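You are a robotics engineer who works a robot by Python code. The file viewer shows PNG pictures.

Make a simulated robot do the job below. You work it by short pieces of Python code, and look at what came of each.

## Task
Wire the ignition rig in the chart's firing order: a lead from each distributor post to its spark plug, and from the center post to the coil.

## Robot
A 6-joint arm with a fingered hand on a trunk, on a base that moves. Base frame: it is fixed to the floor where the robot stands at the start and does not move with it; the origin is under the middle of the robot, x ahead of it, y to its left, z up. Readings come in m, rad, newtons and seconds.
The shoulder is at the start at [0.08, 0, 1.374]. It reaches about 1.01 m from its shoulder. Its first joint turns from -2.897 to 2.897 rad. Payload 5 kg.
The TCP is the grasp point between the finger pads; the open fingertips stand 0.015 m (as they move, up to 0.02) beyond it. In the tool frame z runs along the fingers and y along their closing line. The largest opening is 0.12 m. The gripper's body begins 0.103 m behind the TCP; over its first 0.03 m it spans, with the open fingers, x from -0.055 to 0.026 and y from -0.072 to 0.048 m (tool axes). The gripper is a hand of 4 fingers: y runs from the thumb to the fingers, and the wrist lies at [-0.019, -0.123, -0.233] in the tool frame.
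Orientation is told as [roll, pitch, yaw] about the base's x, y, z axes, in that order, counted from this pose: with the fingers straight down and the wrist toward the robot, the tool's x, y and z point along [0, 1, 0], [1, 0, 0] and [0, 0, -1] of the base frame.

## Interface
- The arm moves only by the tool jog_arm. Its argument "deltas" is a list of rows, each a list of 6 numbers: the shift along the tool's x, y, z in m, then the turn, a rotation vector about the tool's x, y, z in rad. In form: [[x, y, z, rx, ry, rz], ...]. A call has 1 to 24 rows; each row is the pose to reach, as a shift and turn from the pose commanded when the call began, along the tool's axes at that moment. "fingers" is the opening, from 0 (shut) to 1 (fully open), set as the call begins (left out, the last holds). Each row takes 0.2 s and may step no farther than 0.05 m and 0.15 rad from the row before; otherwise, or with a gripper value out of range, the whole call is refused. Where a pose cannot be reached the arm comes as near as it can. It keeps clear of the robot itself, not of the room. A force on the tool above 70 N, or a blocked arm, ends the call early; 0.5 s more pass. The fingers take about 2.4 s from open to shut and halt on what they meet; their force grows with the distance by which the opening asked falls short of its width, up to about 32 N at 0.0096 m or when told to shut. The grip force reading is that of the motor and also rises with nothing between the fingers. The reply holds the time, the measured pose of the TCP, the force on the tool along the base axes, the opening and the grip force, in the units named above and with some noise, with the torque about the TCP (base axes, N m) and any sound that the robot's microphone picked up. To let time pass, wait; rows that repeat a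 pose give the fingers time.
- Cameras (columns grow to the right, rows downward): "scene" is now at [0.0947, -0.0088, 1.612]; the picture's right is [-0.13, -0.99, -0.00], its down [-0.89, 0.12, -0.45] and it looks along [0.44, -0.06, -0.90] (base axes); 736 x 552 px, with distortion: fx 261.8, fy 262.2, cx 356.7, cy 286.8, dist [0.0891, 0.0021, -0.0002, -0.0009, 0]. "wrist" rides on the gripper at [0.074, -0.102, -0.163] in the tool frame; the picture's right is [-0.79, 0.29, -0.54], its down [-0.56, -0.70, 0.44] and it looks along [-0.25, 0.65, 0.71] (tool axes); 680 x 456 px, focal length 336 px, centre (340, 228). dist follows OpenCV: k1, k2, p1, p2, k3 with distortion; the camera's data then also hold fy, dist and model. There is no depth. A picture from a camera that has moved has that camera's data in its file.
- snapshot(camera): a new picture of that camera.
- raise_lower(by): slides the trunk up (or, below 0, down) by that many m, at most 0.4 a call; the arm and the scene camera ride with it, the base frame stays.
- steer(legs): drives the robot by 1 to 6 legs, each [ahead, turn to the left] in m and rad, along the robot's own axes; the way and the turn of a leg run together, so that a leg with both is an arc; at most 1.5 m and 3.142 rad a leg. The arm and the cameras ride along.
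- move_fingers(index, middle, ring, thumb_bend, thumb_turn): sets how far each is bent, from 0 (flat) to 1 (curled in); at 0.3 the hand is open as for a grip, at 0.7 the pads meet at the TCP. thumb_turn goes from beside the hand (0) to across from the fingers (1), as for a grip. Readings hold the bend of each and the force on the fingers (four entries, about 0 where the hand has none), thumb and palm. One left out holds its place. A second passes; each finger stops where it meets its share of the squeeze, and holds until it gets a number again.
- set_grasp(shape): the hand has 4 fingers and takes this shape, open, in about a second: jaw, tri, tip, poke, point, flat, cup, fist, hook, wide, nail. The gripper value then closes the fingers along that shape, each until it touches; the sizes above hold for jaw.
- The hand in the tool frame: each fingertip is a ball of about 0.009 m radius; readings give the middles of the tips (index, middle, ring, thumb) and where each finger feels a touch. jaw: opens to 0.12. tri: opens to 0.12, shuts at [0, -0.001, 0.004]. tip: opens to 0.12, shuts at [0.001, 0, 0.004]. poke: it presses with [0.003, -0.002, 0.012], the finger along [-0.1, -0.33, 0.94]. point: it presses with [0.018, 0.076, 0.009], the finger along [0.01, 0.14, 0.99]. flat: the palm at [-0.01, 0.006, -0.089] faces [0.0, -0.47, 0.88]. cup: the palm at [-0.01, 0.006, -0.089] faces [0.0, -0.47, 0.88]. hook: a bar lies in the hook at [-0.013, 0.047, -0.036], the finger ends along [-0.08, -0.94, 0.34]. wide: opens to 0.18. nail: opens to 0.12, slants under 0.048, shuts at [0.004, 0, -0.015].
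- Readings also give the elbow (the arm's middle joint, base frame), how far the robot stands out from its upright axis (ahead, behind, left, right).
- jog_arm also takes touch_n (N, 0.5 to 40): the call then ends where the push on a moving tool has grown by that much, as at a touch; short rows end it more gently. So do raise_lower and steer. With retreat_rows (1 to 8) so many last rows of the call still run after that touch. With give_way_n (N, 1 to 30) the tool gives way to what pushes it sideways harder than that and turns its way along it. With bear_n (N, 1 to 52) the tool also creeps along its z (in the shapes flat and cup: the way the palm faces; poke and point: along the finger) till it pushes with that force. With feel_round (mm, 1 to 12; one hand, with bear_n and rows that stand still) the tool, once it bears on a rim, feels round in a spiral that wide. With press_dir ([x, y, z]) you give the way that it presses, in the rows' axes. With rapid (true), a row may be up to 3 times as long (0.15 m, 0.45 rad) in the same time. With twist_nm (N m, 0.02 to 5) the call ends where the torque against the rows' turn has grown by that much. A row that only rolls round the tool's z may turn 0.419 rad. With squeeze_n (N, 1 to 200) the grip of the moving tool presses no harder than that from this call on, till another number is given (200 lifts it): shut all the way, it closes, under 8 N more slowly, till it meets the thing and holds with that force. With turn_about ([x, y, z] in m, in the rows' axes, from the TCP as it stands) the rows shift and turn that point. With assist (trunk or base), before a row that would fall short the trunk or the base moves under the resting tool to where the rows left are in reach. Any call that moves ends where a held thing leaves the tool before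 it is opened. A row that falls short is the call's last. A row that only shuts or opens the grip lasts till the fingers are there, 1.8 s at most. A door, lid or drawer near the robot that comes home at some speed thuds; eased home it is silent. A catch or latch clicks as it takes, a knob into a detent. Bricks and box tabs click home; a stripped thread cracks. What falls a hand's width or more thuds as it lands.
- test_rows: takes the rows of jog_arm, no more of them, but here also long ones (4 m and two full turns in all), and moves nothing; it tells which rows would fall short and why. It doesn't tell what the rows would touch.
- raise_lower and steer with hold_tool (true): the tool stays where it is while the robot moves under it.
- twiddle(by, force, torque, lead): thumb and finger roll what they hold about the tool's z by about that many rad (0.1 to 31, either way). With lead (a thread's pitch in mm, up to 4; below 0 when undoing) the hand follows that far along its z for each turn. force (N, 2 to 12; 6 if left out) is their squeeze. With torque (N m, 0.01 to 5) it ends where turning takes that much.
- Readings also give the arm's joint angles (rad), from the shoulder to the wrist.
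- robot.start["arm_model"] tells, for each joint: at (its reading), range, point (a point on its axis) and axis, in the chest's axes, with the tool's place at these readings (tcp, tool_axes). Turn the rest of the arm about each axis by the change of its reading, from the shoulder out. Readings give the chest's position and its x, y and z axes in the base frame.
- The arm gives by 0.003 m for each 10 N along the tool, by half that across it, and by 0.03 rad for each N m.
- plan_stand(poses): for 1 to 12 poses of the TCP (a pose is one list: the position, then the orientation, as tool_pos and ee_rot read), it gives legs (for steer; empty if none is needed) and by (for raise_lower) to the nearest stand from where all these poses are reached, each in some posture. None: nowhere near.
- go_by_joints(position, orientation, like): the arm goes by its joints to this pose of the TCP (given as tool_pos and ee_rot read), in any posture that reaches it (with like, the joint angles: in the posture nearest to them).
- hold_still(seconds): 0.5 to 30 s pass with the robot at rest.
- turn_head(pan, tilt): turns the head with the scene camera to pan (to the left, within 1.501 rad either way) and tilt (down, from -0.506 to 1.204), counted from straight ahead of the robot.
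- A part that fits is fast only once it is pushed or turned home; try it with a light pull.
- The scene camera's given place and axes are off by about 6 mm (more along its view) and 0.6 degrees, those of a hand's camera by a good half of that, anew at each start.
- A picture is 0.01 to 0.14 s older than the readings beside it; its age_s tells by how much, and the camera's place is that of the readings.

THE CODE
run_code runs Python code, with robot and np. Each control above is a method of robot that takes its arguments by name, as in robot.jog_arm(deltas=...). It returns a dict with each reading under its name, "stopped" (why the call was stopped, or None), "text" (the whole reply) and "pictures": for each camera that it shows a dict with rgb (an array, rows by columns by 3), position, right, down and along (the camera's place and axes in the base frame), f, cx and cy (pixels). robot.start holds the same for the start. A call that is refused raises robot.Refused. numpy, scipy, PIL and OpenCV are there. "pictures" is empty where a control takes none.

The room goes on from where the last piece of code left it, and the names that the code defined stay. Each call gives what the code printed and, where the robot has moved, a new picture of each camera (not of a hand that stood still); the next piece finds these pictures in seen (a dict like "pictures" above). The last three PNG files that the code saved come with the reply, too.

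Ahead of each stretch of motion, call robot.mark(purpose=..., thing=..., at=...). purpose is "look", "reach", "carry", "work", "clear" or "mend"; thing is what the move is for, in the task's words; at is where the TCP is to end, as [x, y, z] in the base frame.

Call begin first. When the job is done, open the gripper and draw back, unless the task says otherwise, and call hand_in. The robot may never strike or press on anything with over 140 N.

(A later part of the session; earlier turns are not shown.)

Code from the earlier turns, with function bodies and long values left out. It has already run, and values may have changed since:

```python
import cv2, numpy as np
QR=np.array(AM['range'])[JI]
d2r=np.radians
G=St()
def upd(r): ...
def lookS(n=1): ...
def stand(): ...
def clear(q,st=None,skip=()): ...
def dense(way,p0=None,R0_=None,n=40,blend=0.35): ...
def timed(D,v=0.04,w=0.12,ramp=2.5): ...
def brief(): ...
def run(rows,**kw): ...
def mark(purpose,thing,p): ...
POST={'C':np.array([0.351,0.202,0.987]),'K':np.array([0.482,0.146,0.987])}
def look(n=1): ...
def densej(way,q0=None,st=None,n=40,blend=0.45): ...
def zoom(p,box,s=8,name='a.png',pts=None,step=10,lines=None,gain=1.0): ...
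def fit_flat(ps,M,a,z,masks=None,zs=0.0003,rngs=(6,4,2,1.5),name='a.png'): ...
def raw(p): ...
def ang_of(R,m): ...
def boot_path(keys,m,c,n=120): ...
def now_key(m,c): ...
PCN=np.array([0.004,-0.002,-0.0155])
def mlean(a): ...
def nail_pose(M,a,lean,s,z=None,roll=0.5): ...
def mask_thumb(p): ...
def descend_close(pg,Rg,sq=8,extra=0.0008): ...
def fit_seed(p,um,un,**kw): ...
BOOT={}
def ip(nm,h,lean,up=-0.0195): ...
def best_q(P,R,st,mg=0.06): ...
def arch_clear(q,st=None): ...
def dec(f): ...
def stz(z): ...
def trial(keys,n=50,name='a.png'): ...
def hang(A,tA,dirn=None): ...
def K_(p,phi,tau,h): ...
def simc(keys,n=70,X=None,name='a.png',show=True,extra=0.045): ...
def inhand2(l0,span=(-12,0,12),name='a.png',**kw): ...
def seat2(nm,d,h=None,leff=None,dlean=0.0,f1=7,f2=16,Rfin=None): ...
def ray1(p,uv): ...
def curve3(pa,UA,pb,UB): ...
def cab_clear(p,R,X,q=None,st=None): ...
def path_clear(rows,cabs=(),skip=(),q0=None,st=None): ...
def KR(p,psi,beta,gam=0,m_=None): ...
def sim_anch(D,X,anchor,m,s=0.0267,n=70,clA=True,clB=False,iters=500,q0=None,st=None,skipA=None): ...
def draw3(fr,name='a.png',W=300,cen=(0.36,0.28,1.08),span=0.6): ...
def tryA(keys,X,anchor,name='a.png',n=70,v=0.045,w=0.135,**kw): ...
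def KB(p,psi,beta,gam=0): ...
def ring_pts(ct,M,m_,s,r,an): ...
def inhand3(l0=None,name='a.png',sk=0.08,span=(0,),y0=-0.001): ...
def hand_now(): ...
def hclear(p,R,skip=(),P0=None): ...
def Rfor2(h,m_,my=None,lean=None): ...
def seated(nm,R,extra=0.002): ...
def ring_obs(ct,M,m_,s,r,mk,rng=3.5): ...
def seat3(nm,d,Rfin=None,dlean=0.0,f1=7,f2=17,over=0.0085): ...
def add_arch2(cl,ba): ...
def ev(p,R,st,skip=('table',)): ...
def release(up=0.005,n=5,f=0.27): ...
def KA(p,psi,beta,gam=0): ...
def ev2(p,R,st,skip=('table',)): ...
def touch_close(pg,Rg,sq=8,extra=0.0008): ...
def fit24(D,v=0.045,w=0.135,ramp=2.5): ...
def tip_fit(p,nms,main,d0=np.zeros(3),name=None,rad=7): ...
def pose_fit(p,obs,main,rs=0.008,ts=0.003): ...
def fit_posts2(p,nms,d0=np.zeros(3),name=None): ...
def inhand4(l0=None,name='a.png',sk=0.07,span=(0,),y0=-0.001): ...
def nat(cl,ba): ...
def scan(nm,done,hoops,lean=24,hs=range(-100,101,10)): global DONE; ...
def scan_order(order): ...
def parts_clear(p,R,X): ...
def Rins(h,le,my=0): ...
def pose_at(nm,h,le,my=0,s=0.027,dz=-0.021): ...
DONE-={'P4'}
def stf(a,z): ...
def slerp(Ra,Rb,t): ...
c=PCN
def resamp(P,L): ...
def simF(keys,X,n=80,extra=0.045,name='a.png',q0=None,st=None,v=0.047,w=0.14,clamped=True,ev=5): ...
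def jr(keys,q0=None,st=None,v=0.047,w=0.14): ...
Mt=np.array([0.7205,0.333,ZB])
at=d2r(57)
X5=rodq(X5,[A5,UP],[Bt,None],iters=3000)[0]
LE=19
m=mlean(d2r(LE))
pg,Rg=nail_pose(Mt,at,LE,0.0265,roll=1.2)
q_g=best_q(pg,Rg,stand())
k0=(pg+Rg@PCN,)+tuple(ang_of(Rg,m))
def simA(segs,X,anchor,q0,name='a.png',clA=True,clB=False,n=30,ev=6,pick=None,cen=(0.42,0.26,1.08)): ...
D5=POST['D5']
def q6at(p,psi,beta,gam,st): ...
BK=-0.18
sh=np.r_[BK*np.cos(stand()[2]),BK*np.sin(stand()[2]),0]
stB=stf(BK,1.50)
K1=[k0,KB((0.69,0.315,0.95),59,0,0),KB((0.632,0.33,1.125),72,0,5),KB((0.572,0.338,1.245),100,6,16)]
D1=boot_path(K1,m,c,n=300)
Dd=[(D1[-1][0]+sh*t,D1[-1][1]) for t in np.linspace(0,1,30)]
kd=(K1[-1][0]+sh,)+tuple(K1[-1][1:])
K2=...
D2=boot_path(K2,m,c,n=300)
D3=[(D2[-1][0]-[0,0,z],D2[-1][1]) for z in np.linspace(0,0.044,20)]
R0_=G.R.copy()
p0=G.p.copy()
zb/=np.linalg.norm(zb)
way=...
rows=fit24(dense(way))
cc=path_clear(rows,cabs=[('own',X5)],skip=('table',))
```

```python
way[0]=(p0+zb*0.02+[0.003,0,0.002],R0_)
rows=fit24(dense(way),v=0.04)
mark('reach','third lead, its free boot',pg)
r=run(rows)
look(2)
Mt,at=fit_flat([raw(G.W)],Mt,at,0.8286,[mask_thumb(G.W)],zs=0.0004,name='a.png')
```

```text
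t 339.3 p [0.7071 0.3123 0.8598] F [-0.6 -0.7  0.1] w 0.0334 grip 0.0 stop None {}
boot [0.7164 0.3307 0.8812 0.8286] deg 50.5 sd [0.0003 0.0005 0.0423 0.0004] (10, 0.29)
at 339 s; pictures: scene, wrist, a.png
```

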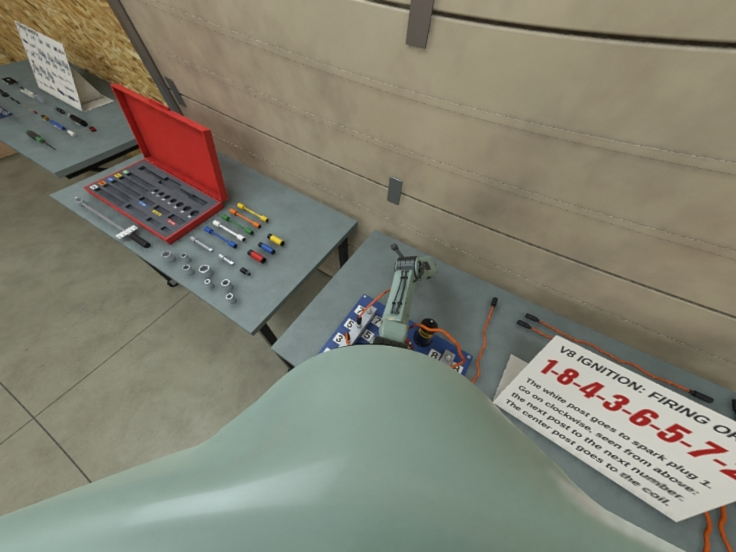

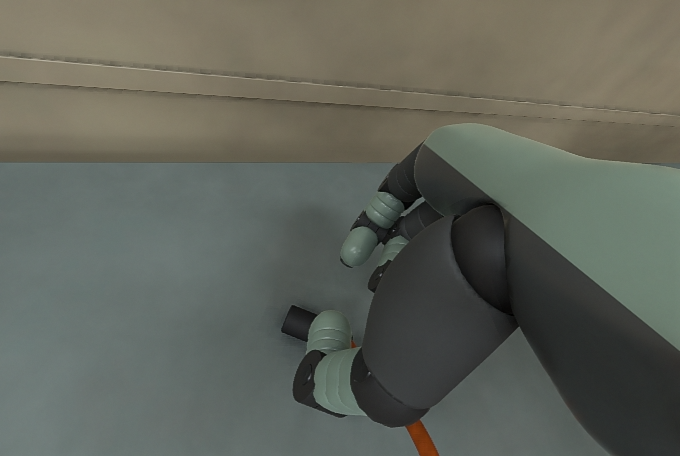

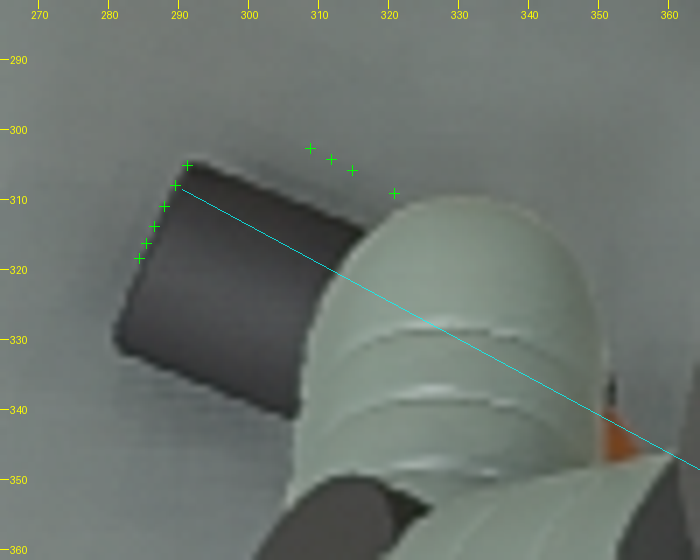

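```python
Mt,at=fit_seed(raw(G.W),(286.5,318),(345,340),masks=[mask_thumb(G.W)],name='a.png')
pg,Rg=nail_pose(Mt,at,LE,0.0265,roll=1.2); print(pg,ev2(pg,Rg,stand()))
```

```text
boot [0.7112 0.3348 0.9997 0.8284] deg 57.3 sd [0.0002 0.0002 0.0147 0.0002] (25, 0.32)
[0.6989 0.3127 0.814 ] q2 0.45 q3 0.87 q6 -0.73 q7 1.24 c (0.012, 'fore', 'D3') ar [0.014, -0.019]
at 339 s; pictures: a.png
```

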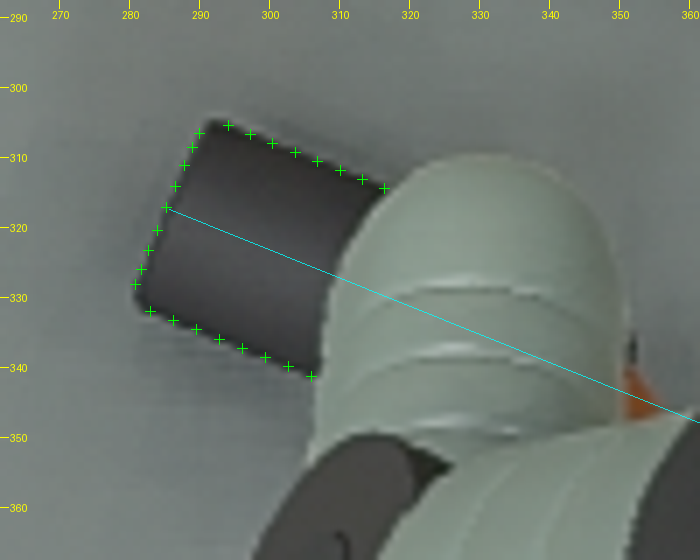

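```python
ok=descend_close(pg,Rg,sq=8)
look(1)
G.ih=np.array([d2r(LE),0,0.0265,0,0,0.0088])
try:
    inhand4(LE,name='a.png')
except Exception as e: print('fit',e)
print(G.p+G.R@PCN, G.r['gripper_width'])
```

```text
t 343.1 p [0.6988 0.3122 0.8155] F [-0.4 -0.6  1. ] w 0.0322 grip 0.0 stop stopped in row 16: the force on the tool changed by as much as was asked; the commanded pose now lies on the row's line, as far along as the tool got {'touch': [[-0.0021, 0.0185, -0.0074], None, None, None]}
tips over table [0.0102 0.0124] [1.7, 0.1, 0.0, 0.0, 0.0, 0.0]
t 344.8 p [0.6989 0.312  0.8148] F [-0.9  0.3  0.7] w 0.0127 grip 4.0 stop None {'touch': [[0.0042, 0.0065, -0.0148], None, None, [0.003, -0.0113, -0.017]]}
ff [5.5, 0.0, 0.1, 0.1, 5.2, 0.0] tips over table [0.0118 0.0129]
in hand: lean 19.3 m_y -3.3 s 0.0278 off -0.0010 y 0.0000 r 0.0089 ring 0.0196 n 32 12 M [ 0.0301 -0.0057 -0.0085] [(np.float64(-32.2), [19.0, -3.0]), (np.float64(-32.1), [19.0, -3.0]), (np.float64(-25.5), [15.0, -6.0])]
[0.6962 0.3112 0.8296] 0.0127
at 345 s; pictures: scene, wrist, a.png
```

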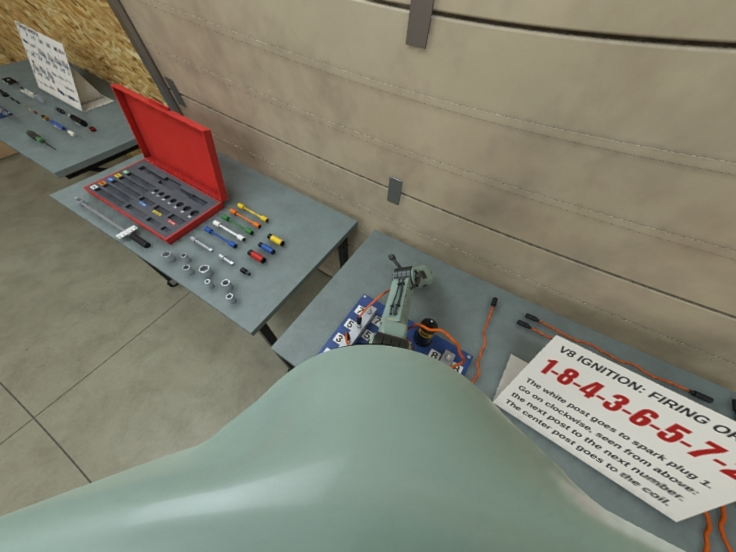

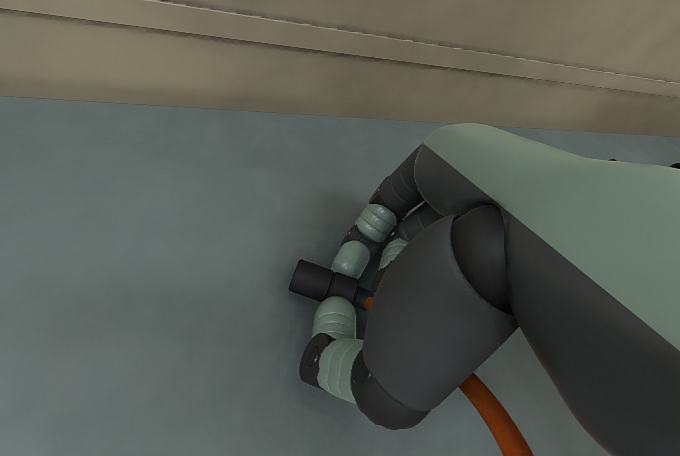

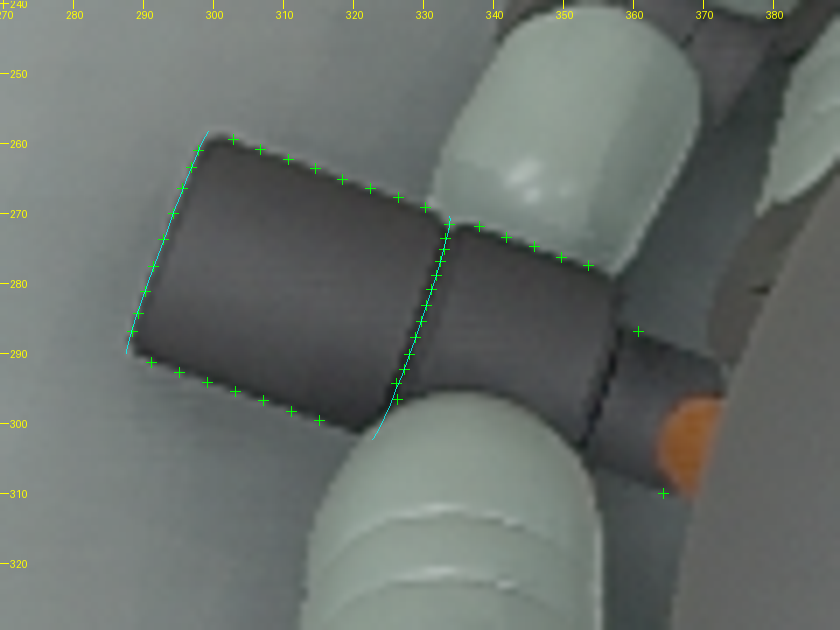

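```python
K1=[now_key(m,c),KB((0.684,0.315,0.95),59,0,0),KB((0.63,0.33,1.12),72,0,5),KB((0.57,0.338,1.238),100,6,16)]
rows=fit24(boot_path(K1,m,c,n=300))
mark('carry','third lead to its distributor post',D2[-1][0])
r=run(rows,fingers=0.0,squeeze_n=30)
assert not r['stopped'] and r['gripper_width']>0.005
upd(robot.steer(legs=[[BK,0]])); brief(); print(stand(),G.p+G.R@PCN)
K2=[now_key(m,c),KB((0.378,0.205,1.24),142,34,18),KB((0.349,0.17,1.185),192,64,16),KB((0.343,0.161,1.125),208,80,11)]
rows=fit24(boot_path(K2,m,c,n=300))
cc=path_clear(rows,skip=('table',))
if cc and G.r['gripper_width']>0.005:
    r=run(rows)
look(1)
try:
    inhand4(17,span=(-8,0,8),name='a.png')
except Exception as e: print('fit',e)
lookS(1); zoom(G.S,(320,170,470,300),7,'b.png')
```

```text
t 348.1 p [0.5768 0.3401 1.2215] F [-0.1 -0.1 -1.3] w 0.0082 grip 13.4 stop None {'touch': [[0.0051, 0.006, -0.0145], None, None, [0.004, -0.0097, -0.015]]}
t 350.1 p [0.4154 0.2538 1.2228] F [-0.1  0.9  0.2] w 0.0093 grip 14.1 stop None {'touch': [[0.0062, 0.0054, -0.0148], None, None, [0.0048, -0.0113, -0.0154]]}
(np.float64(-0.1903691143672227), np.float64(0.007406098503213032), np.float64(0.5001038155673204), np.float64(1.5011)) [0.409  0.2531 1.2376]
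rows 19 clear (0.109, 'idx', 'D4', 18) joint margin 0.15 max step 0.21 end q [ 0.73  0.16  1.95  1.27 -1.81 -2.3 ]
   P6D4 hand [0.0117, 'thumb'] 18 arm 0.149 18
   P3D3 hand [0.0948, 'idx'] 18 arm 0.265 0
t 354.4 p [0.3548 0.1748 1.1196] F [-0.1  0.1 -0.5] w 0.0076 grip 13.0 stop None {'touch': [[0.0039, 0.0064, -0.0147], None, None, [0.0016, -0.0107, -0.0166]]}
in hand: lean 20.1 m_y -10.1 s 0.0270 off -0.0022 y 0.0002 r 0.0088 ring 0.0195 n 33 13 M [ 0.0292 -0.0096 -0.0079] [(np.float64(-24.5), [20.0, -10.0]), (np.float64(-24.3), [20.0, -10.0]), (np.float64(-23.0), [22.0, -9.0])]
at 354 s; pictures: scene, wrist, a.png, b.png
```

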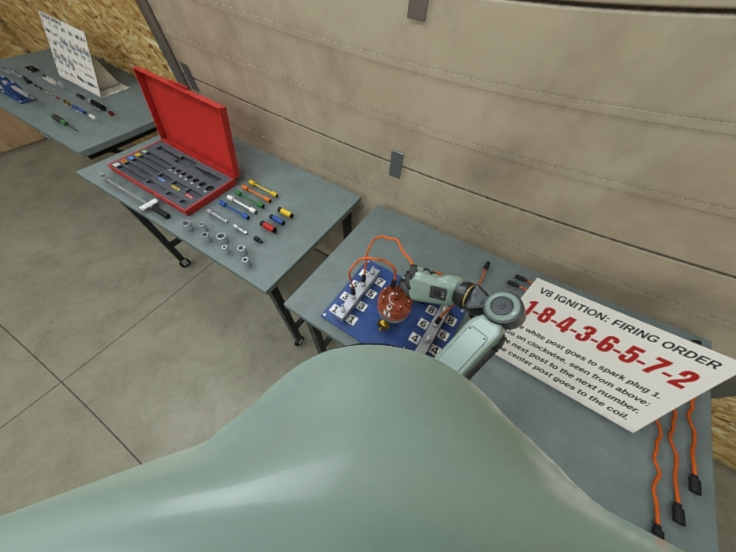

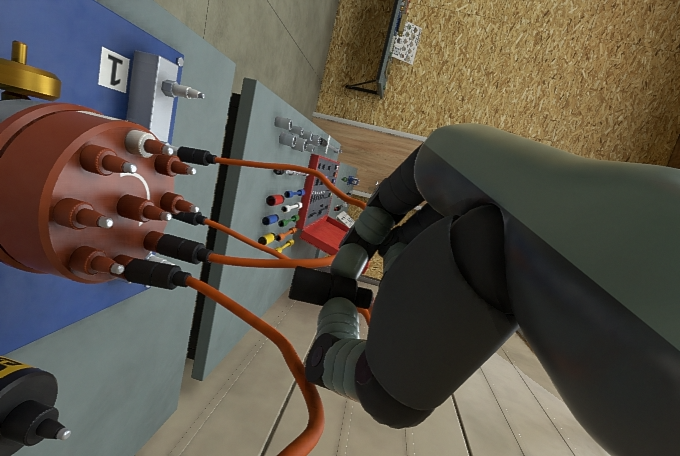

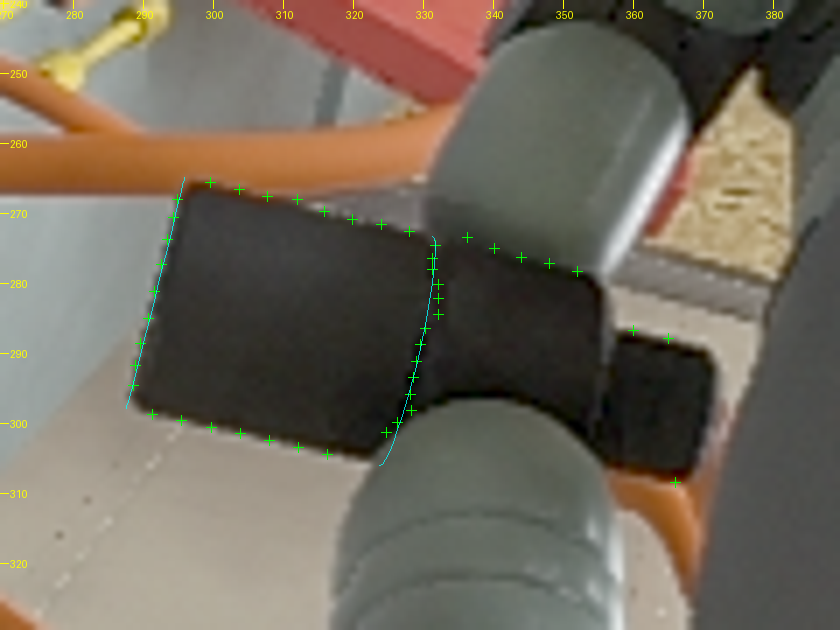

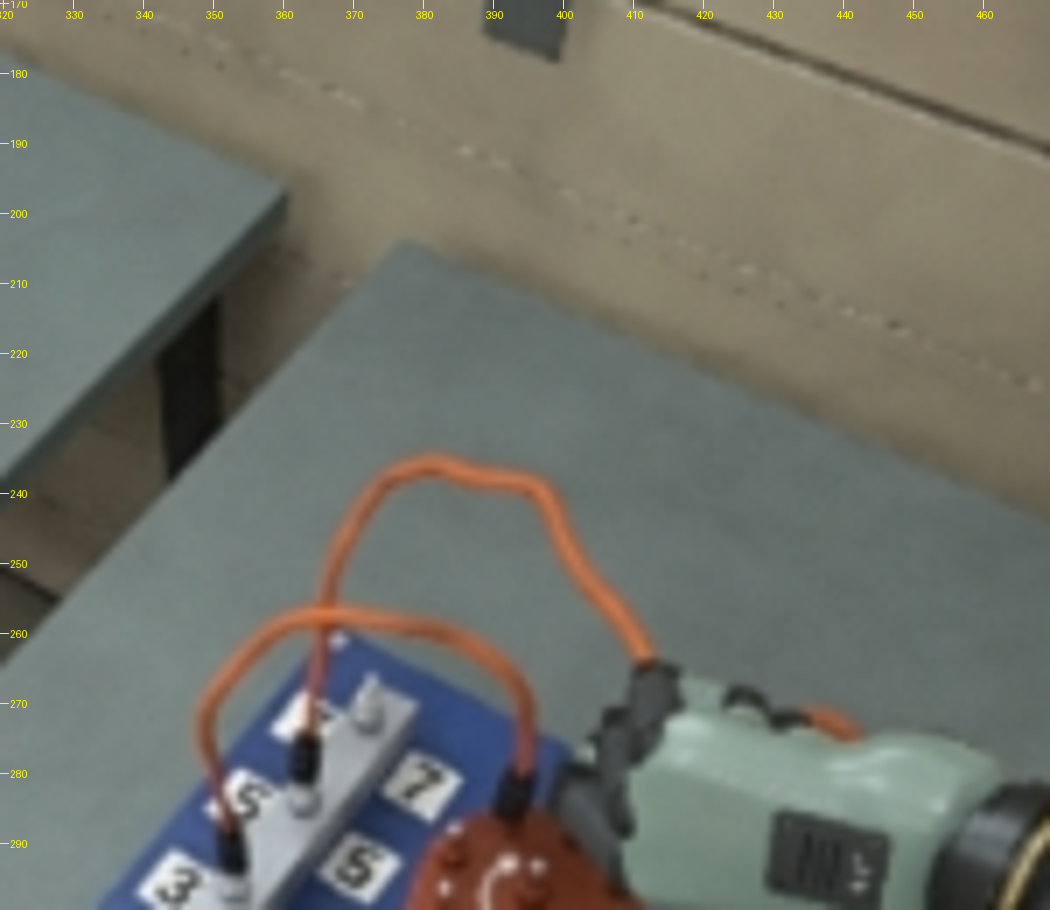

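```python
dD=fit_posts2(raw(G.W),['D5','D6','D7','C','K'],np.array([0,0.0,0]),name='b.png')
for h in (35,40,45,50):
  for le in (20,24):
    for my in (-10,-5):
        R=Rfor2(h,G.bm,my,le); p,_=seated('D5',R)
        print(h,le,my,'tilt %.1f'%np.degrees(np.arccos(-(R@G.bm)[2])),hclear(p,R,skip=('D5',)),ev2(p,R,stand(),skip=('D5',)))
```

```text
posts [ 1.1 -0.9 -0.9] posts shift [ 0.  0. -0.] sd [0.2 0.3 0.3] n 122 med res 0.67
35 20 -10 tilt 0.1 [(-0.0017, 'idx', 'C'), (0.0076, 'idx', 'D4')] q2 0.07 q3 1.52 q6 -1.47 q7 -2.75 c (-0.002, 'idx', 'C') ar [0.022, 0.039]
35 20 -5 tilt 5.1 [(-0.0026, 'idx', 'C'), (0.0072, 'idx', 'D7')] q2 0.07 q3 1.55 q6 -1.49 q7 -2.78 c (-0.004, 'idx', 'C') ar [0.023, 0.041]
35 24 -10 tilt 3.8 [(-0.0013, 'idx', 'C'), (0.0076, 'idx', 'D4')] q2 0.07 q3 1.56 q6 -1.48 q7 -2.66 c (-0.002, 'idx', 'C') ar [0.021, 0.038]
35 24 -5 tilt 6.4 [(-0.0025, 'idx', 'C'), (0.0081, 'idx', 'D4')] q2 0.08 q3 1.58 q6 -1.50 q7 -2.70 c (-0.004, 'idx', 'C') ar [0.023, 0.04]
40 20 -10 tilt 0.1 [(-0.0009, 'idx', 'C'), (0.0089, 'idx', 'D4')] q2 0.12 q3 1.46 q6 -1.56 q7 -2.78 c (-0.002, 'idx', 'C') ar [0.023, 0.041]
40 20 -5 tilt 5.1 [(-0.0015, 'idx', 'C'), (0.0057, 'idx', 'D7')] q2 0.12 q3 1.49 q6 -1.58 q7 -2.82 c (-0.002, 'idx', 'C') ar [0.022, 0.043]
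40 24 -10 tilt 3.8 [(-0.0007, 'idx', 'C'), (0.0088, 'idx', 'D4')] q2 0.12 q3 1.49 q6 -1.57 q7 -2.70 c (-0.001, 'idx', 'C') ar [0.02, 0.041]
40 24 -5 tilt 6.4 [(-0.0014, 'idx', 'C'), (0.009, 'idx', 'D7')] q2 0.13 q3 1.52 q6 -1.59 q7 -2.74 c (-0.002, 'idx', 'C') ar [0.018, 0.043]
45 20 -10 tilt 0.1 [(0.0006, 'idx', 'C'), (0.0092, 'idx', 'D7')] q2 0.17 q3 1.39 q6 -1.65 q7 -2.81 c (0.0, 'idx', 'C') ar [0.012, 0.044]
45 20 -5 tilt 5.1 [(0.0004, 'idx', 'C'), (0.0054, 'idx', 'D7')] q2 0.17 q3 1.43 q6 -1.67 q7 -2.85 c (-0.0, 'idx', 'C') ar [0.011, 0.045]
45 24 -10 tilt 3.8 [(0.0007, 'idx', 'C'), (0.0101, 'idx', 'D4')] q2 0.17 q3 1.43 q6 -1.65 q7 -2.73 c (0.0, 'idx', 'C') ar [0.009, 0.043]
45 24 -5 tilt 6.4 [(0.0004, 'idx', 'C'), (0.0085, 'idx', 'D7')] q2 0.18 q3 1.46 q6 -1.67 q7 -2.77 c (-0.0, 'idx', 'C') ar [0.007, 0.045]
50 20 -10 tilt 0.1 [(0.0027, 'idx', 'C'), (0.0091, 'idx', 'D7')] q2 0.22 q3 1.32 q6 -1.73 q7 -2.84 c (0.002, 'idx', 'C') ar [0.0, 0.046]
50 20 -5 tilt 5.1 [(0.0029, 'idx', 'C'), (0.0048, 'idx', 'D7')] q2 0.22 q3 1.35 q6 -1.75 q7 -2.89 c (0.002, 'idx', 'C') ar [0.0, 0.047]
50 24 -10 tilt 3.8 [(0.0027, 'idx', 'C'), (0.0115, 'idx', 'D4')] q2 0.23 q3 1.36 q6 -1.73 q7 -2.77 c (0.002, 'idx', 'C') ar [-0.002, 0.045]
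50 24 -5 tilt 6.4 [(0.0028, 'idx', 'C'), (0.0074, 'idx', 'D7')] q2 0.23 q3 1.39 q6 -1.75 q7 -2.81 c (0.002, 'idx', 'C') ar [-0.004, 0.047]
at 354 s; pictures: b.png
```

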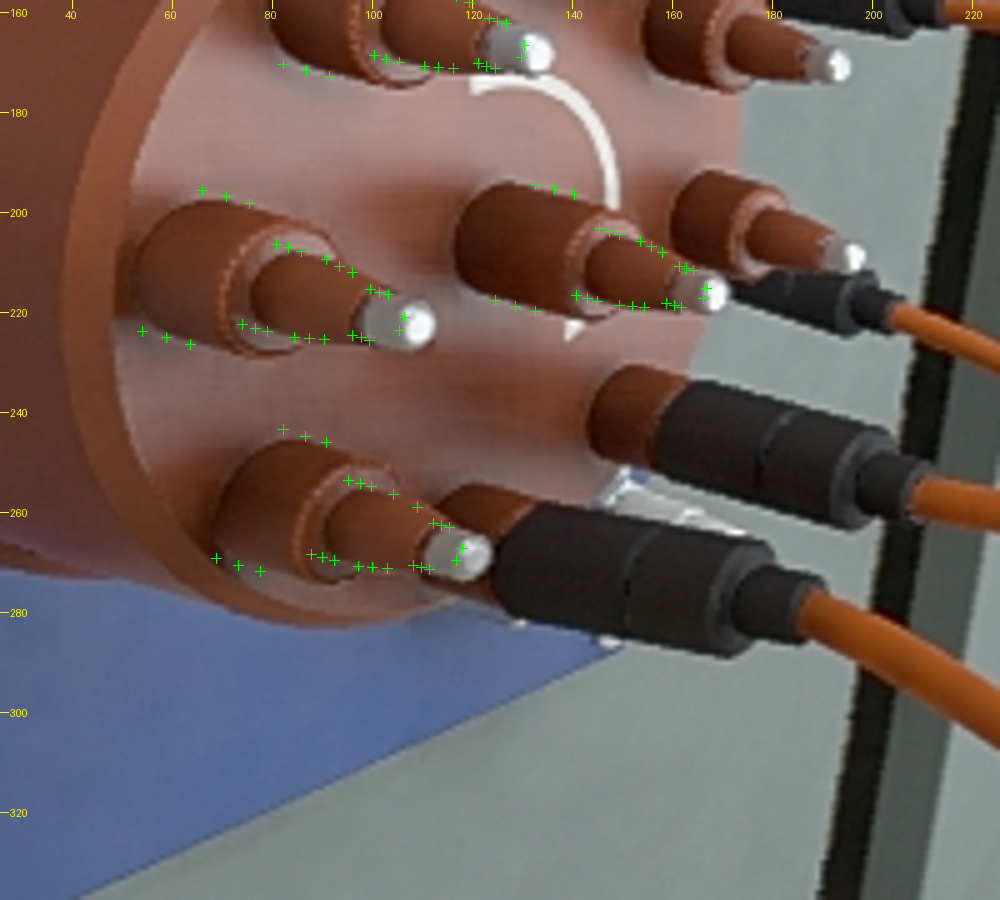

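```python
Rf=Rfor2(46,G.bm,-10,21)
ph=POST['D5']+dD+[0,0,0.024]-Rf@G.bM
way=[(ph+[-0.022,-0.011,0.028],Rf),(ph,Rf)]
rows=timed(dense(way),v=0.022,w=0.08,ramp=1.5)
cc=path_clear(rows,skip=('table',))
print([hclear(p,R)[0] for p,R in rows])
r=run(rows)
look(2)
try:
    inhand4(20,span=(-4,0,4),name='a.png')
except Exception as e: print('fit',e)
dD2=fit_posts2(raw(G.W),['D5','D6','D7','C'],dD,name='b.png')
```

```text
rows 6 clear (0.019, 'idx', 'D4', 5) joint margin 0.26 max step 0.11 end q [ 0.72  0.18  1.52  1.41 -1.69 -2.67]
   P6D4 hand [0.0033, 'flange'] 5 arm 0.062 5
   P3D3 hand [0.0429, 'idx'] 5 arm 0.253 5
[(0.1003, 'idx', 'D4'), (0.082, 'idx', 'D4'), (0.0633, 'idx', 'D4'), (0.0436, 'idx', 'D4'), (0.0244, 'idx', 'D4'), (0.0177, 'idx', 'D4')]
t 356.1 p [0.3841 0.1906 1.032 ] F [ 0.4  0.3 -0.3] w 0.0076 grip 13.7 stop None {'touch': [[0.0038, 0.0064, -0.0149], None, None, [0.0021, -0.0102, -0.0166]]}
in hand: lean 17.0 m_y -9.6 s 0.0273 off -0.0019 y 0.0001 r 0.0088 ring 0.0208 n 31 5 M [ 0.0294 -0.0089 -0.0092] [(np.float64(-24.1), [17.0, -10.0]), (np.float64(-24.1), [17.0, -10.0]), (np.float64(-22.2), [22.0, -7.0])]
posts [1.7 0.  0.2] posts shift [ 0.   0.1 -0. ] sd [0.1 0.6 0.2] n 97 med res 0.61
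at 357 s; pictures: scene, wrist, a.png, b.png
```

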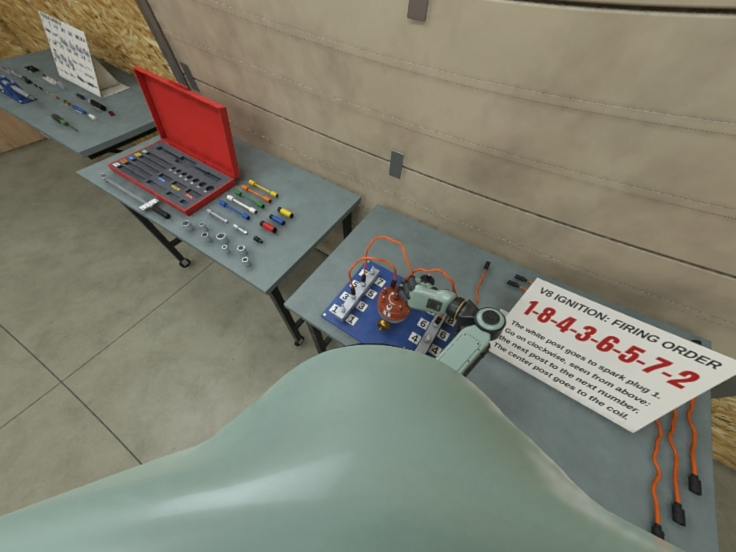

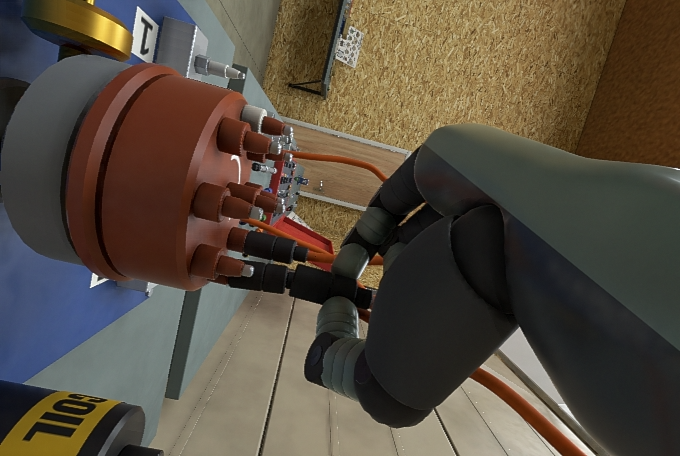

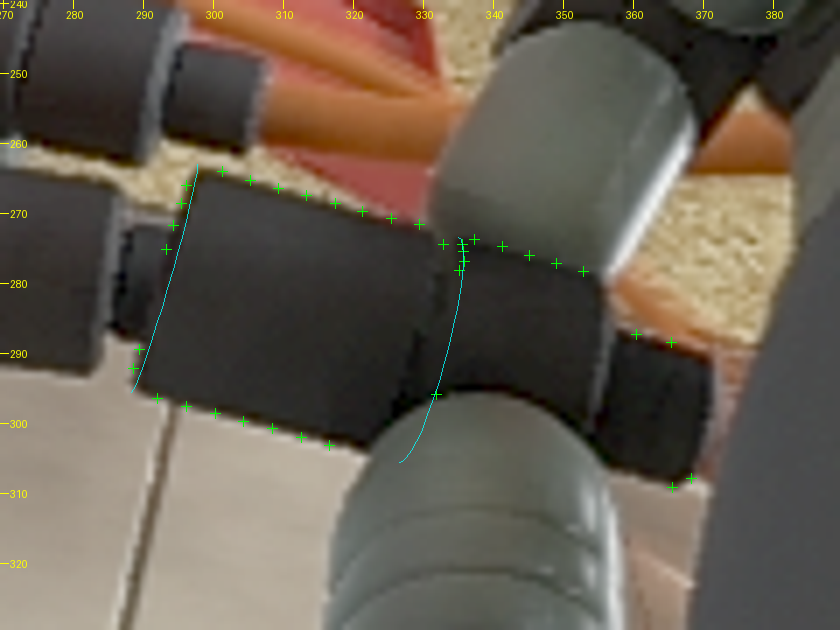

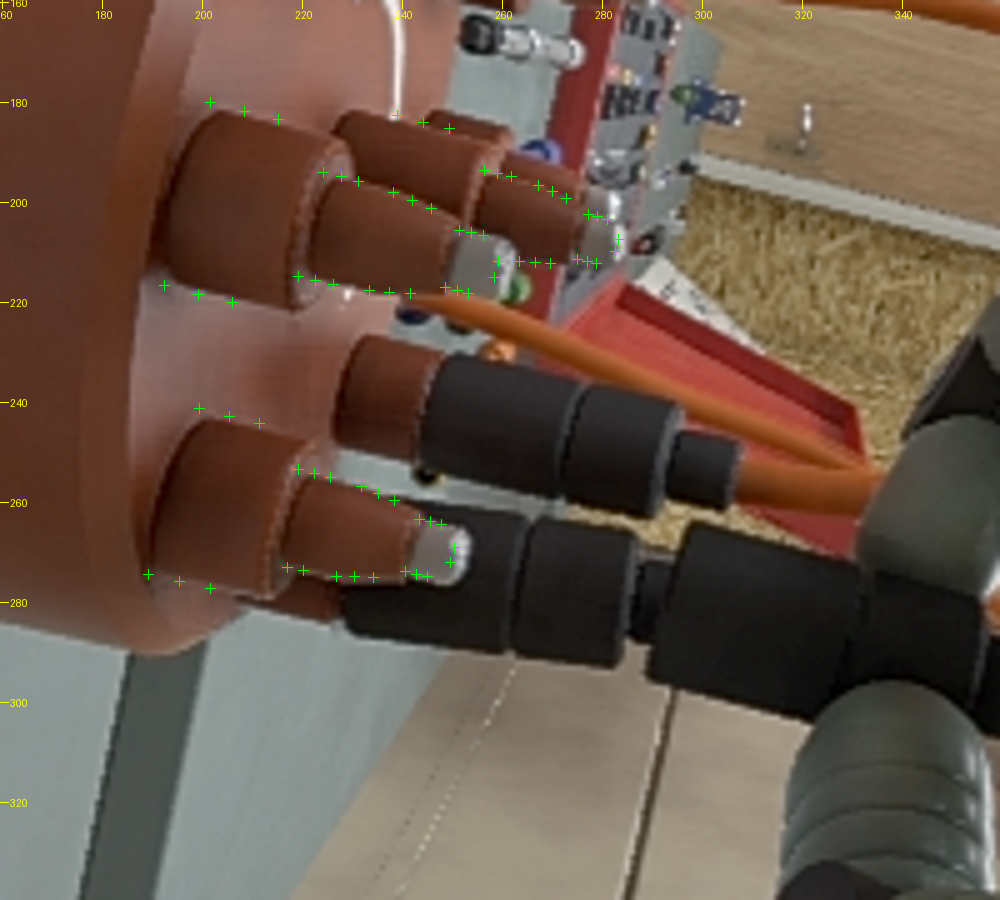

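```python
G.bM=np.array([0.0293,-0.0088,-0.0087]); l_,y_=d2r(18.5),d2r(-9); G.bm=np.array([np.cos(l_)*np.cos(y_),np.sin(y_),np.sin(l_)*np.cos(y_)])
ok=seat3('D5',np.array([0.0016,-0.0004,0]),Rf)
print(ok)
look(1); zoom(G.W,(220,190,420,340),5,'a.png',gain=1.5)
```

```text
mouth-post [-0.0007 -0.0008  0.0233] tilt 2.7 turn 0.4
t 359.9 p [0.384  0.1904 0.9971] F [-2.2  1.9  5. ] w 0.0077 grip 26.7 stop None {'touch': [[0.0062, 0.0067, -0.0146], None, None, [0.0022, -0.0089, -0.0151]]}
pinch rel [-0.0022 -0.0002 -0.0133] F [-2.2  1.9  5. ]
t 362.1 p [0.3845 0.1893 0.9895] F [-0.3  1.7 18.9] w 0.0077 grip 29.9 stop None {'touch': [[0.0039, 0.0069, -0.0153], None, None, [0.0002, -0.0104, -0.016]], 'heard': 'snap'}
pinch rel [-0.0018 -0.0013 -0.021 ] snap [29.8, 0.0, 0.0, 0.0, 30.8, 0.0]
True
at 362 s; pictures: scene, wrist, a.png
```

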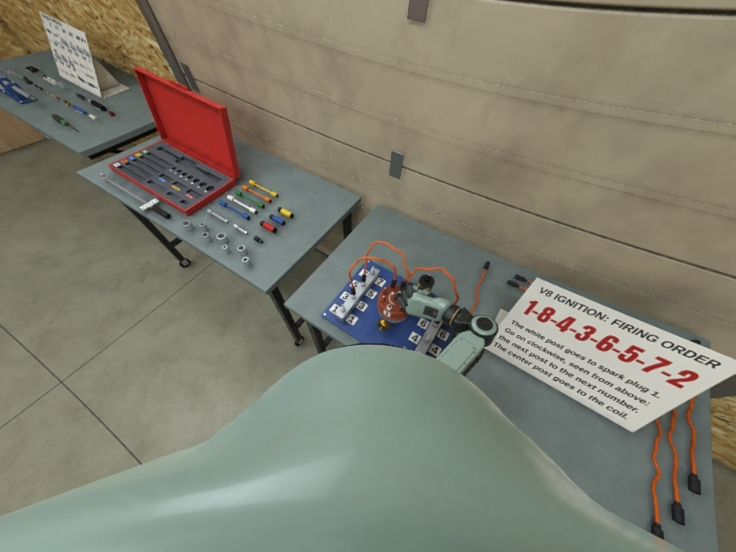

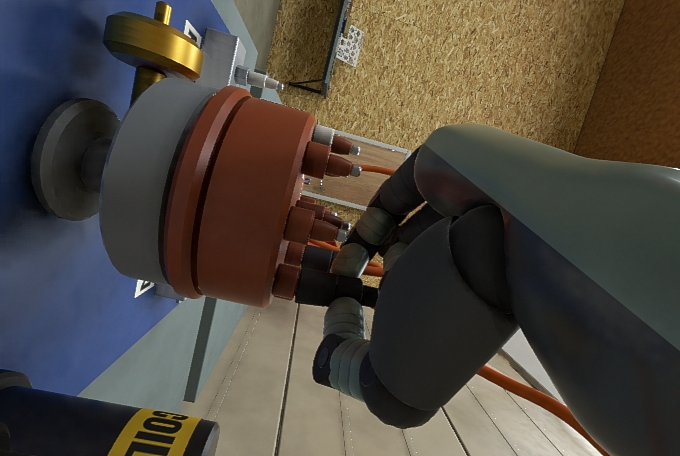

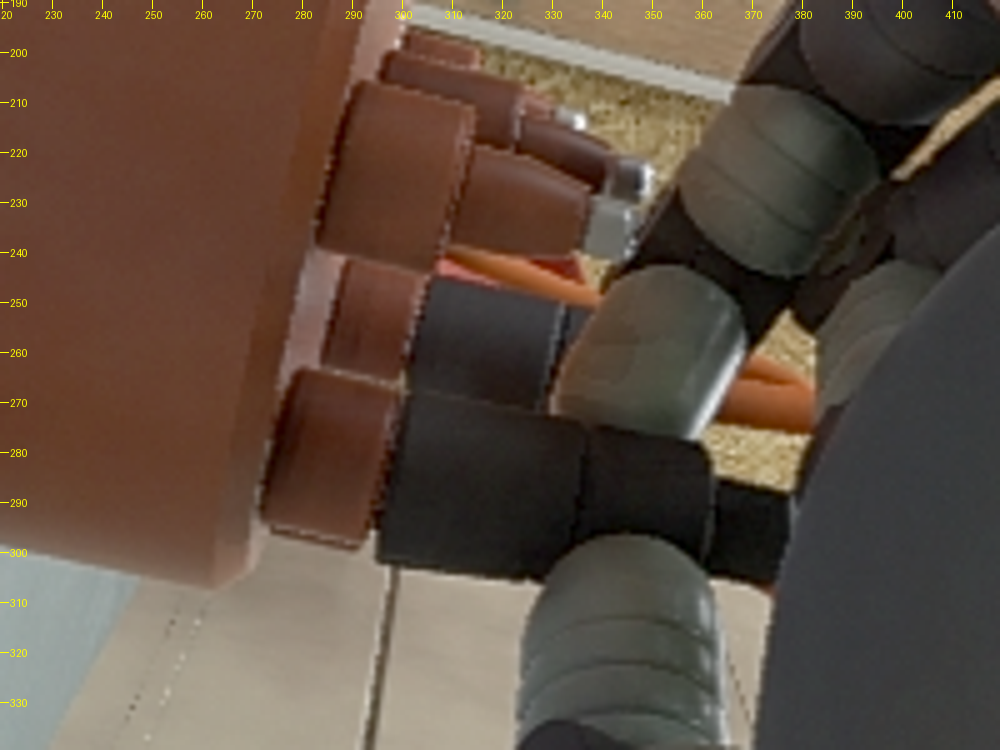

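```python
DONE.add('D5'); add_arch2('P5','D5')
M5,a5=BOOT['L5n'][0].copy(),BOOT['L5n'][1]
for le in (10,15,20,25):
    p,R=nail_pose(M5,a5,le,0.0265,roll=1.2)
    for z in (1.44,1.50): print(le,z,ev2(p,R,stz(z)))
for h in (40,50,60):
    for le in (10,20):
        p,R=ip('K',h,le,-0.02)
        for z in (1.44,1.50): print('K',h,le,z,ev2(p,R,stz(z),skip=('table','K')))
for h in (-10,0,10):
    for le in (15,24):
        p,R=ip('C',h,le,-0.02)
        print('C',h,le,ev2(p,R,stz(1.5),skip=('table','C')))
```

```text
10 1.44 q2 0.55 q3 0.93 q6 -1.90 q7 -1.94 c (0.008, 'idx', 'board') ar [0.071, 0.275, 0.216]
10 1.5 q2 0.64 q3 0.58 q6 -1.67 q7 -2.07 c (0.008, 'idx', 'board') ar [0.071, 0.275, 0.216]
15 1.44 q2 0.61 q3 0.79 q6 -1.90 q7 -1.92 c (0.008, 'idx', 'board') ar [0.071, 0.275, 0.217]
15 1.5 -
20 1.44 q2 0.70 q3 0.60 q6 -1.87 q7 -1.91 c (0.008, 'idx', 'board') ar [0.072, 0.274, 0.216]
20 1.5 -
25 1.44 -
25 1.5 -
K 40 10 1.44 -
K 40 10 1.5 -
K 40 20 1.44 q2 0.41 q3 1.28 q6 -1.61 q7 -2.82 c (0.024, 'idx', 'D5') ar [0.017, 0.08, 0.034]
K 40 20 1.5 -
K 50 10 1.44 -
K 50 10 1.5 q2 0.60 q3 0.68 q6 -1.70 q7 2.92 c (0.029, 'idx', 'coil') ar [0.034, 0.09, 0.045]
K 50 20 1.44 q2 0.53 q3 1.08 q6 -1.76 q7 -2.94 c (0.031, 'idx', 'coil') ar [0.039, 0.088, 0.042]
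K 50 20 1.5 -
K 60 10 1.44 -
K 60 10 1.5 -
K 60 20 1.44 -
K 60 20 1.5 q2 0.79 q3 0.42 q6 -1.78 q7 2.90 c (0.013, 'flange', 'chart') ar [0.049, 0.097, 0.048]
C -10 15 -
C -10 24 -
C 0 15 -
C 0 24 -
C 10 15 -
C 10 24 -
at 362 s; pictures: none, as the robot has not moved
```

```python
def mg_(p,R,st):
    q=best_q(p,R,st,0.0)
    if q is None: return -1
    return min((q-QR[:,0]).min(),(QR[:,1]-q).min(),q[2]-0.35)
def table(poses,As=(0.05,0,-0.04,-0.08,-0.12),Zs=(1.32,1.36,1.40,1.44,1.48,1.52),base=None):
    for nm,(p,R) in poses.items():
        print(nm.ljust(10),' | '.join(' '.join(('%2d'%min(99,100*x) if (x:=mg_(p,R,stf(a_,z)))>=0 else ' -') for z in Zs) for a_ in As))
print(QR)
poses={'L5n 15':nail_pose(M5,a5,15,0.0265),'L5n 22':nail_pose(M5,a5,22,0.0265)}
for nm,h,le in (('K',30,22),('K',40,22),('K',50,22),('C',0,22),('C',10,22),('D2',-20,24),('D6',15,24),('D1',-35,24),('D1',20,24),('D7',30,24),('D0',0,24),('P4',-5,15),('P4',20,15),('P4',75,15),('P2',0,15),('P2',40,15),('P1',-20,15),('P1',-50,15)):
    poses['%s %d'%(nm,h)]=ip(nm,h,le,-0.02)
print('a: 0.05,0,-.04,-.08,-.12; z 1.32..1.52'); table(poses)
```

```text
[[-2.8623  2.8623]
 [-0.22    2.1642]
 [ 0.0349  2.5656]
 [-2.8623  2.8623]
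 [-2.0071  2.0071]
 [-3.002   3.002 ]]
a: 0.05,0,-.04,-.08,-.12; z 1.32..1.52
L5n 15      -  -  -  0 13 10 |  -  -  - 11 12  - |  -  -  7 15  -  - |  -  6  9  -  -  - |  8  -  -  -  -  -
L5n 22      -  -  -  0 14  - |  -  -  - 10  -  - |  -  -  7  -  -  - |  -  -  -  -  -  - |  -  -  -  -  -  -
K 30       36 40 43 35 24 12 | 43 47 43 33 22 10 | 49 51 41 30 19  6 | 54 47 37 26 14  0 | 52 42 32 20  6  -
K 40       22 25 27 25 14  2 | 29 32 33 22 10  - | 34 37 29 18  6  - | 40 34 23 12  -  - | 37 27 15  1  -  -
K 50        8 10 13 15  3  - | 15 17 20  9  -  - | 20 23 15  3  -  1 | 26 18  7  -  -  - | 19  7  -  -  -  -
C 0         -  -  -  -  -  - |  9  4  -  -  -  - | 19 13  9  6  5  5 | 27 22 18 16 14 14 | 36 31 28 25 24 23
C 10        4  -  -  -  -  - | 15  9  5  2  1  0 | 23 18 14 11 10  9 | 31 26 23 20 19 18 | 40 35 31 29 28 28
D2 -20      1  -  -  -  -  - | 14  8  4  1  0  0 | 23 18 14 11 10  9 | 32 27 23 21 19 19 | 41 36 33 30 29 29
D6 15      11  5  1  -  -  - | 20 14 10  7  6  6 | 27 22 18 15 14 14 | 35 30 26 24 22 22 | 42 38 34 32 31 31
D1 -35      2  -  -  -  -  - | 14  8  4  1  0  - | 23 17 13 11  9  9 | 31 26 23 20 19 18 | 40 35 32 30 28 28
D1 20       4  -  -  -  -  - | 15  9  5  2  1  1 | 23 18 14 11 10  9 | 32 27 23 20 19 19 | 40 35 32 29 28 28
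D7 30      16 10  6  3  2  1 | 24 19 15 12 11 10 | 31 26 22 20 18 18 | 38 34 30 28 26 26 | 46 41 38 36 35 28
D0 0        -  -  -  -  -  - |  -  -  -  -  -  - |  9  3  -  -  -  - | 18 13  8  6  4  4 | 27 22 18 15 14 14
P4 -5       -  -  -  -  -  - |  -  -  -  -  -  - |  -  -  -  -  -  - |  2  0  -  0  2  - | 10  8  7  8  9  -
P4 20       6  5  4  -  -  - | 12 10  9  2  -  - | 17 15 14  4  -  - | 22 21 17  5  -  - | 29 27 18  6  -  -
P4 75       -  -  -  -  -  - |  -  -  -  -  -  - |  -  -  -  -  -  - |  -  -  -  -  -  - |  -  -  -  -  -  -
P2 0        -  -  -  -  -  - |  -  -  -  -  -  - |  -  -  -  -  -  - |  -  -  -  -  -  - |  -  -  -  -  -  -
P2 40       -  -  -  -  -  - |  -  -  -  -  -  5 |  3  4  6  -  -  2 | 11 13  7  -  -  1 | 19 20  8  -  -  0
P1 -20      -  -  -  -  -  - |  5  3  3  3  5  8 | 13 11 11 11 13 16 | 22 20 19 20 21 24 | 30 28 28 28 30 34
P1 -50     25 23 23 23 25 28 | 34 32 32 32 34 38 | 41 39 39 40 43 47 | 48 47 47 49 52 49 | 57 56 56 59 53 25
at 362 s; pictures: none, as the robot has not moved
```

```python
LE=20; m=mlean(d2r(LE))
pg,Rg=nail_pose(M5,a5,LE,0.0265,roll=1.2)
R0_=G.R.copy(); p0=G.p+[0,0,0.007]; zb=-R0_[:,2].copy(); zb[2]=0; zb/=np.linalg.norm(zb)
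hov=pg+[0,0,0.05+0.061]
way=[(p0+zb*0.035+[0,0,0.015],R0_),(np.array([0.325,0.09,1.03]),slerp(R0_,Rg,0.12)),(np.array([0.31,-0.02,1.0]),slerp(R0_,Rg,0.6)),(hov,Rg)]
rows=fit24(dense(way,p0,R0_),v=0.035,w=0.12)
cc=path_clear(rows,skip=('table',))
P0=hand_now(); P0[:10]+=np.outer(np.linspace(1,0,10),[0,0.012,0.002]); P0[10:20]+=np.outer(np.linspace(1,0,10),[0,-0.012,0.002])
if cc:
    for (p,R),q in zip(rows,cc['qs']): print(p.round(3),q.round(2),list(arch_clear(q).values()),hclear(p,R,P0=P0)[0],clear(q,None,('table',)))
```

```text
row 6 of 18 unreachable [0.3195 0.0496 1.019 ] last q [ 0.9719  0.1592  1.6825  1.2606 -1.9854 -2.3513]
at 362 s; pictures: none, as the robot has not moved
```

```python
print([round(np.degrees(x),1) for x in ang_of(R0_,m)])
for p in ((0.33,0.09,1.02),(0.32,0.0,0.99),(0.33,-0.06,0.94)):
    print(p)
    for psi in (160,175,190,205,220):
        o=[]
        for beta,gam in ((0,0),(0,15),(20,0),(20,15),(40,0),(40,15),(60,0),(60,15),(80,0),(80,15)):
            q=q6at(p,psi,beta,gam,stand()); o.append('%d/%d:%s'%(beta,gam,'  -  ' if q is None else '%.2f'%q[4]))
        print('  ',psi,' '.join(o))
```

```text
[np.float64(135.6), np.float64(79.9), np.float64(86.8)]
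(0.33, 0.09, 1.02)
   160 0/0:  -   0/15:-1.95 20/0:-1.86 20/15:-1.82 40/0:-1.61 40/15:-1.63 60/0:-1.23 60/15:-1.37 80/0:  -   80/15:  -  
   175 0/0:  -   0/15:  -   20/0:-1.98 20/15:-1.98 40/0:-1.75 40/15:-1.81 60/0:-1.43 60/15:-1.61 80/0:  -   80/15:-1.38
   190 0/0:  -   0/15:  -   20/0:  -   20/15:  -   40/0:-1.90 40/15:-1.98 60/0:-1.64 60/15:-1.82 80/0:-1.39 80/15:-1.66
   205 0/0:  -   0/15:  -   20/0:  -   20/15:  -   40/0:  -   40/15:  -   60/0:-1.83 60/15:-2.00 80/0:-1.65 80/15:-1.88
   220 0/0:  -   0/15:  -   20/0:  -   20/15:  -   40/0:  -   40/15:  -   60/0:  -   60/15:  -   80/0:-1.88 80/15:  -  
(0.32, 0.0, 0.99)
   160 0/0:  -   0/15:  -   20/0:-1.90 20/15:-1.91 40/0:-1.65 40/15:-1.73 60/0:-1.32 60/15:-1.51 80/0:  -   80/15:-1.29
   175 0/0:  -   0/15:  -   20/0:  -   20/15:  -   40/0:-1.81 40/15:-1.91 60/0:-1.54 60/15:-1.74 80/0:-1.28 80/15:-1.58
   190 0/0:  -   0/15:  -   20/0:  -   20/15:  -   40/0:-1.96 40/15:  -   60/0:-1.75 60/15:-1.93 80/0:-1.57 80/15:-1.82
   205 0/0:  -   0/15:  -   20/0:  -   20/15:  -   40/0:  -   40/15:  -   60/0:-1.94 60/15:  -   80/0:-1.81 80/15:  -  
   220 0/0:  -   0/15:  -   20/0:  -   20/15:  -   40/0:  -   40/15:  -   60/0:  -   60/15:  -   80/0:  -   80/15:  -  
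(0.33, -0.06, 0.94)
   160 0/0:-1.97 0/15:-1.95 20/0:-1.83 20/15:-1.87 40/0:-1.60 40/15:-1.71 60/0:-1.31 60/15:-1.53 80/0:-1.02 80/15:-1.35
   175 0/0:  -   0/15:  -   20/0:-1.94 20/15:-1.99 40/0:-1.76 40/15:-1.88 60/0:-1.53 60/15:-1.74 80/0:-1.34 80/15:-1.62
   190 0/0:  -   0/15:  -   20/0:  -   20/15:  -   40/0:-1.90 40/15:  -   60/0:-1.74 60/15:-1.92 80/0:-1.61 80/15:-1.84
   205 0/0:  -   0/15:  -   20/0:  -   20/15:  -   40/0:  -   40/15:  -   60/0:-1.91 60/15:  -   80/0:-1.83 80/15:  -  
   220 0/0:  -   0/15:  -   20/0:  -   20/15:  -   40/0:  -   40/15:  -   60/0:  -   60/15:  -   80/0:  -   80/15:  -
at 362 s; pictures: none, as the robot has not moved
```

```python
print(dec(densej)[:900])
for zt in (1.44,1.46):
  for le in (15,20):
    for dz_ in (0,0.05):
        p,R=nail_pose(M5,a5,le,0.0265,roll=1.2); print(zt,le,dz_,ev2(p+[0,0,dz_],R,stz(zt)))
```

```text
(way,q0,st,n,blend) if TRUE st goto 38; L38:; st=stand(); if NOT_NONE q0 goto 160; goto 162; L160:; L162:; q=q0; K=[q]; R=fkT(q,st)[1]; L202:; w=next(way); if FALSE isinstance(w,np.ndarray) goto 276; qn=w; goto 340; L276:; if NOT_NONE w[1] goto 292; goto 300; L292:; L300:; R=w[1]; qn=ikn(w[0],R,K[-1],st); L340:; if NOT_NONE qn goto 382; RAISE_VARARGS; L382:; K.append(qn); goto 202; L420:; Exception(['unreachable way point ',w[0]]); out=[]; cur=K[0]; L478:; i=next(range(1,len(K))); if FALSE (i==(len(K)-1)) goto 632; L580:; t=next(np.linspace(0,1,n)); yield (cur+((K[i]-cur)*t)); goto 580; L614:; out=(out+=[]); goto 478; L632:; l0=(np.linalg.norm((K[i]-K[(i-1)]))+1e-06); l1=(np.linalg.norm((K[(i+1)]-K[i]))+1e-06); b=(blend*min(l0,l1)); A=(K[i]+(((K[(i-1)]-K[i])*b)/l0)); B=(K[i]+(((K[(i+1)]-K[i])*b)/l1)); L984:; t=next(np.linspace(0,1,n)); yield (cur+((A-cur)*t)); goto 984; L1014:; out=(out+
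1.44 15 0 q2 0.61 q3 0.79 q6 -1.90 q7 -1.92 c (0.008, 'idx', 'board') ar [0.071, 0.275, 0.217]
1.44 15 0.05 -
1.44 20 0 q2 0.70 q3 0.60 q6 -1.87 q7 -1.91 c (0.008, 'idx', 'board') ar [0.072, 0.274, 0.216]
1.44 20 0.05 -
1.46 15 0 q2 0.64 q3 0.68 q6 -1.82 q7 -1.96 c (0.008, 'idx', 'board') ar [0.071, 0.275, 0.217]
1.46 15 0.05 -
1.46 20 0 q2 0.78 q3 0.39 q6 -1.74 q7 -1.97 c (0.008, 'idx', 'board') ar [0.072, 0.274, 0.216]
1.46 20 0.05 -
at 362 s; pictures: none, as the robot has not moved
```

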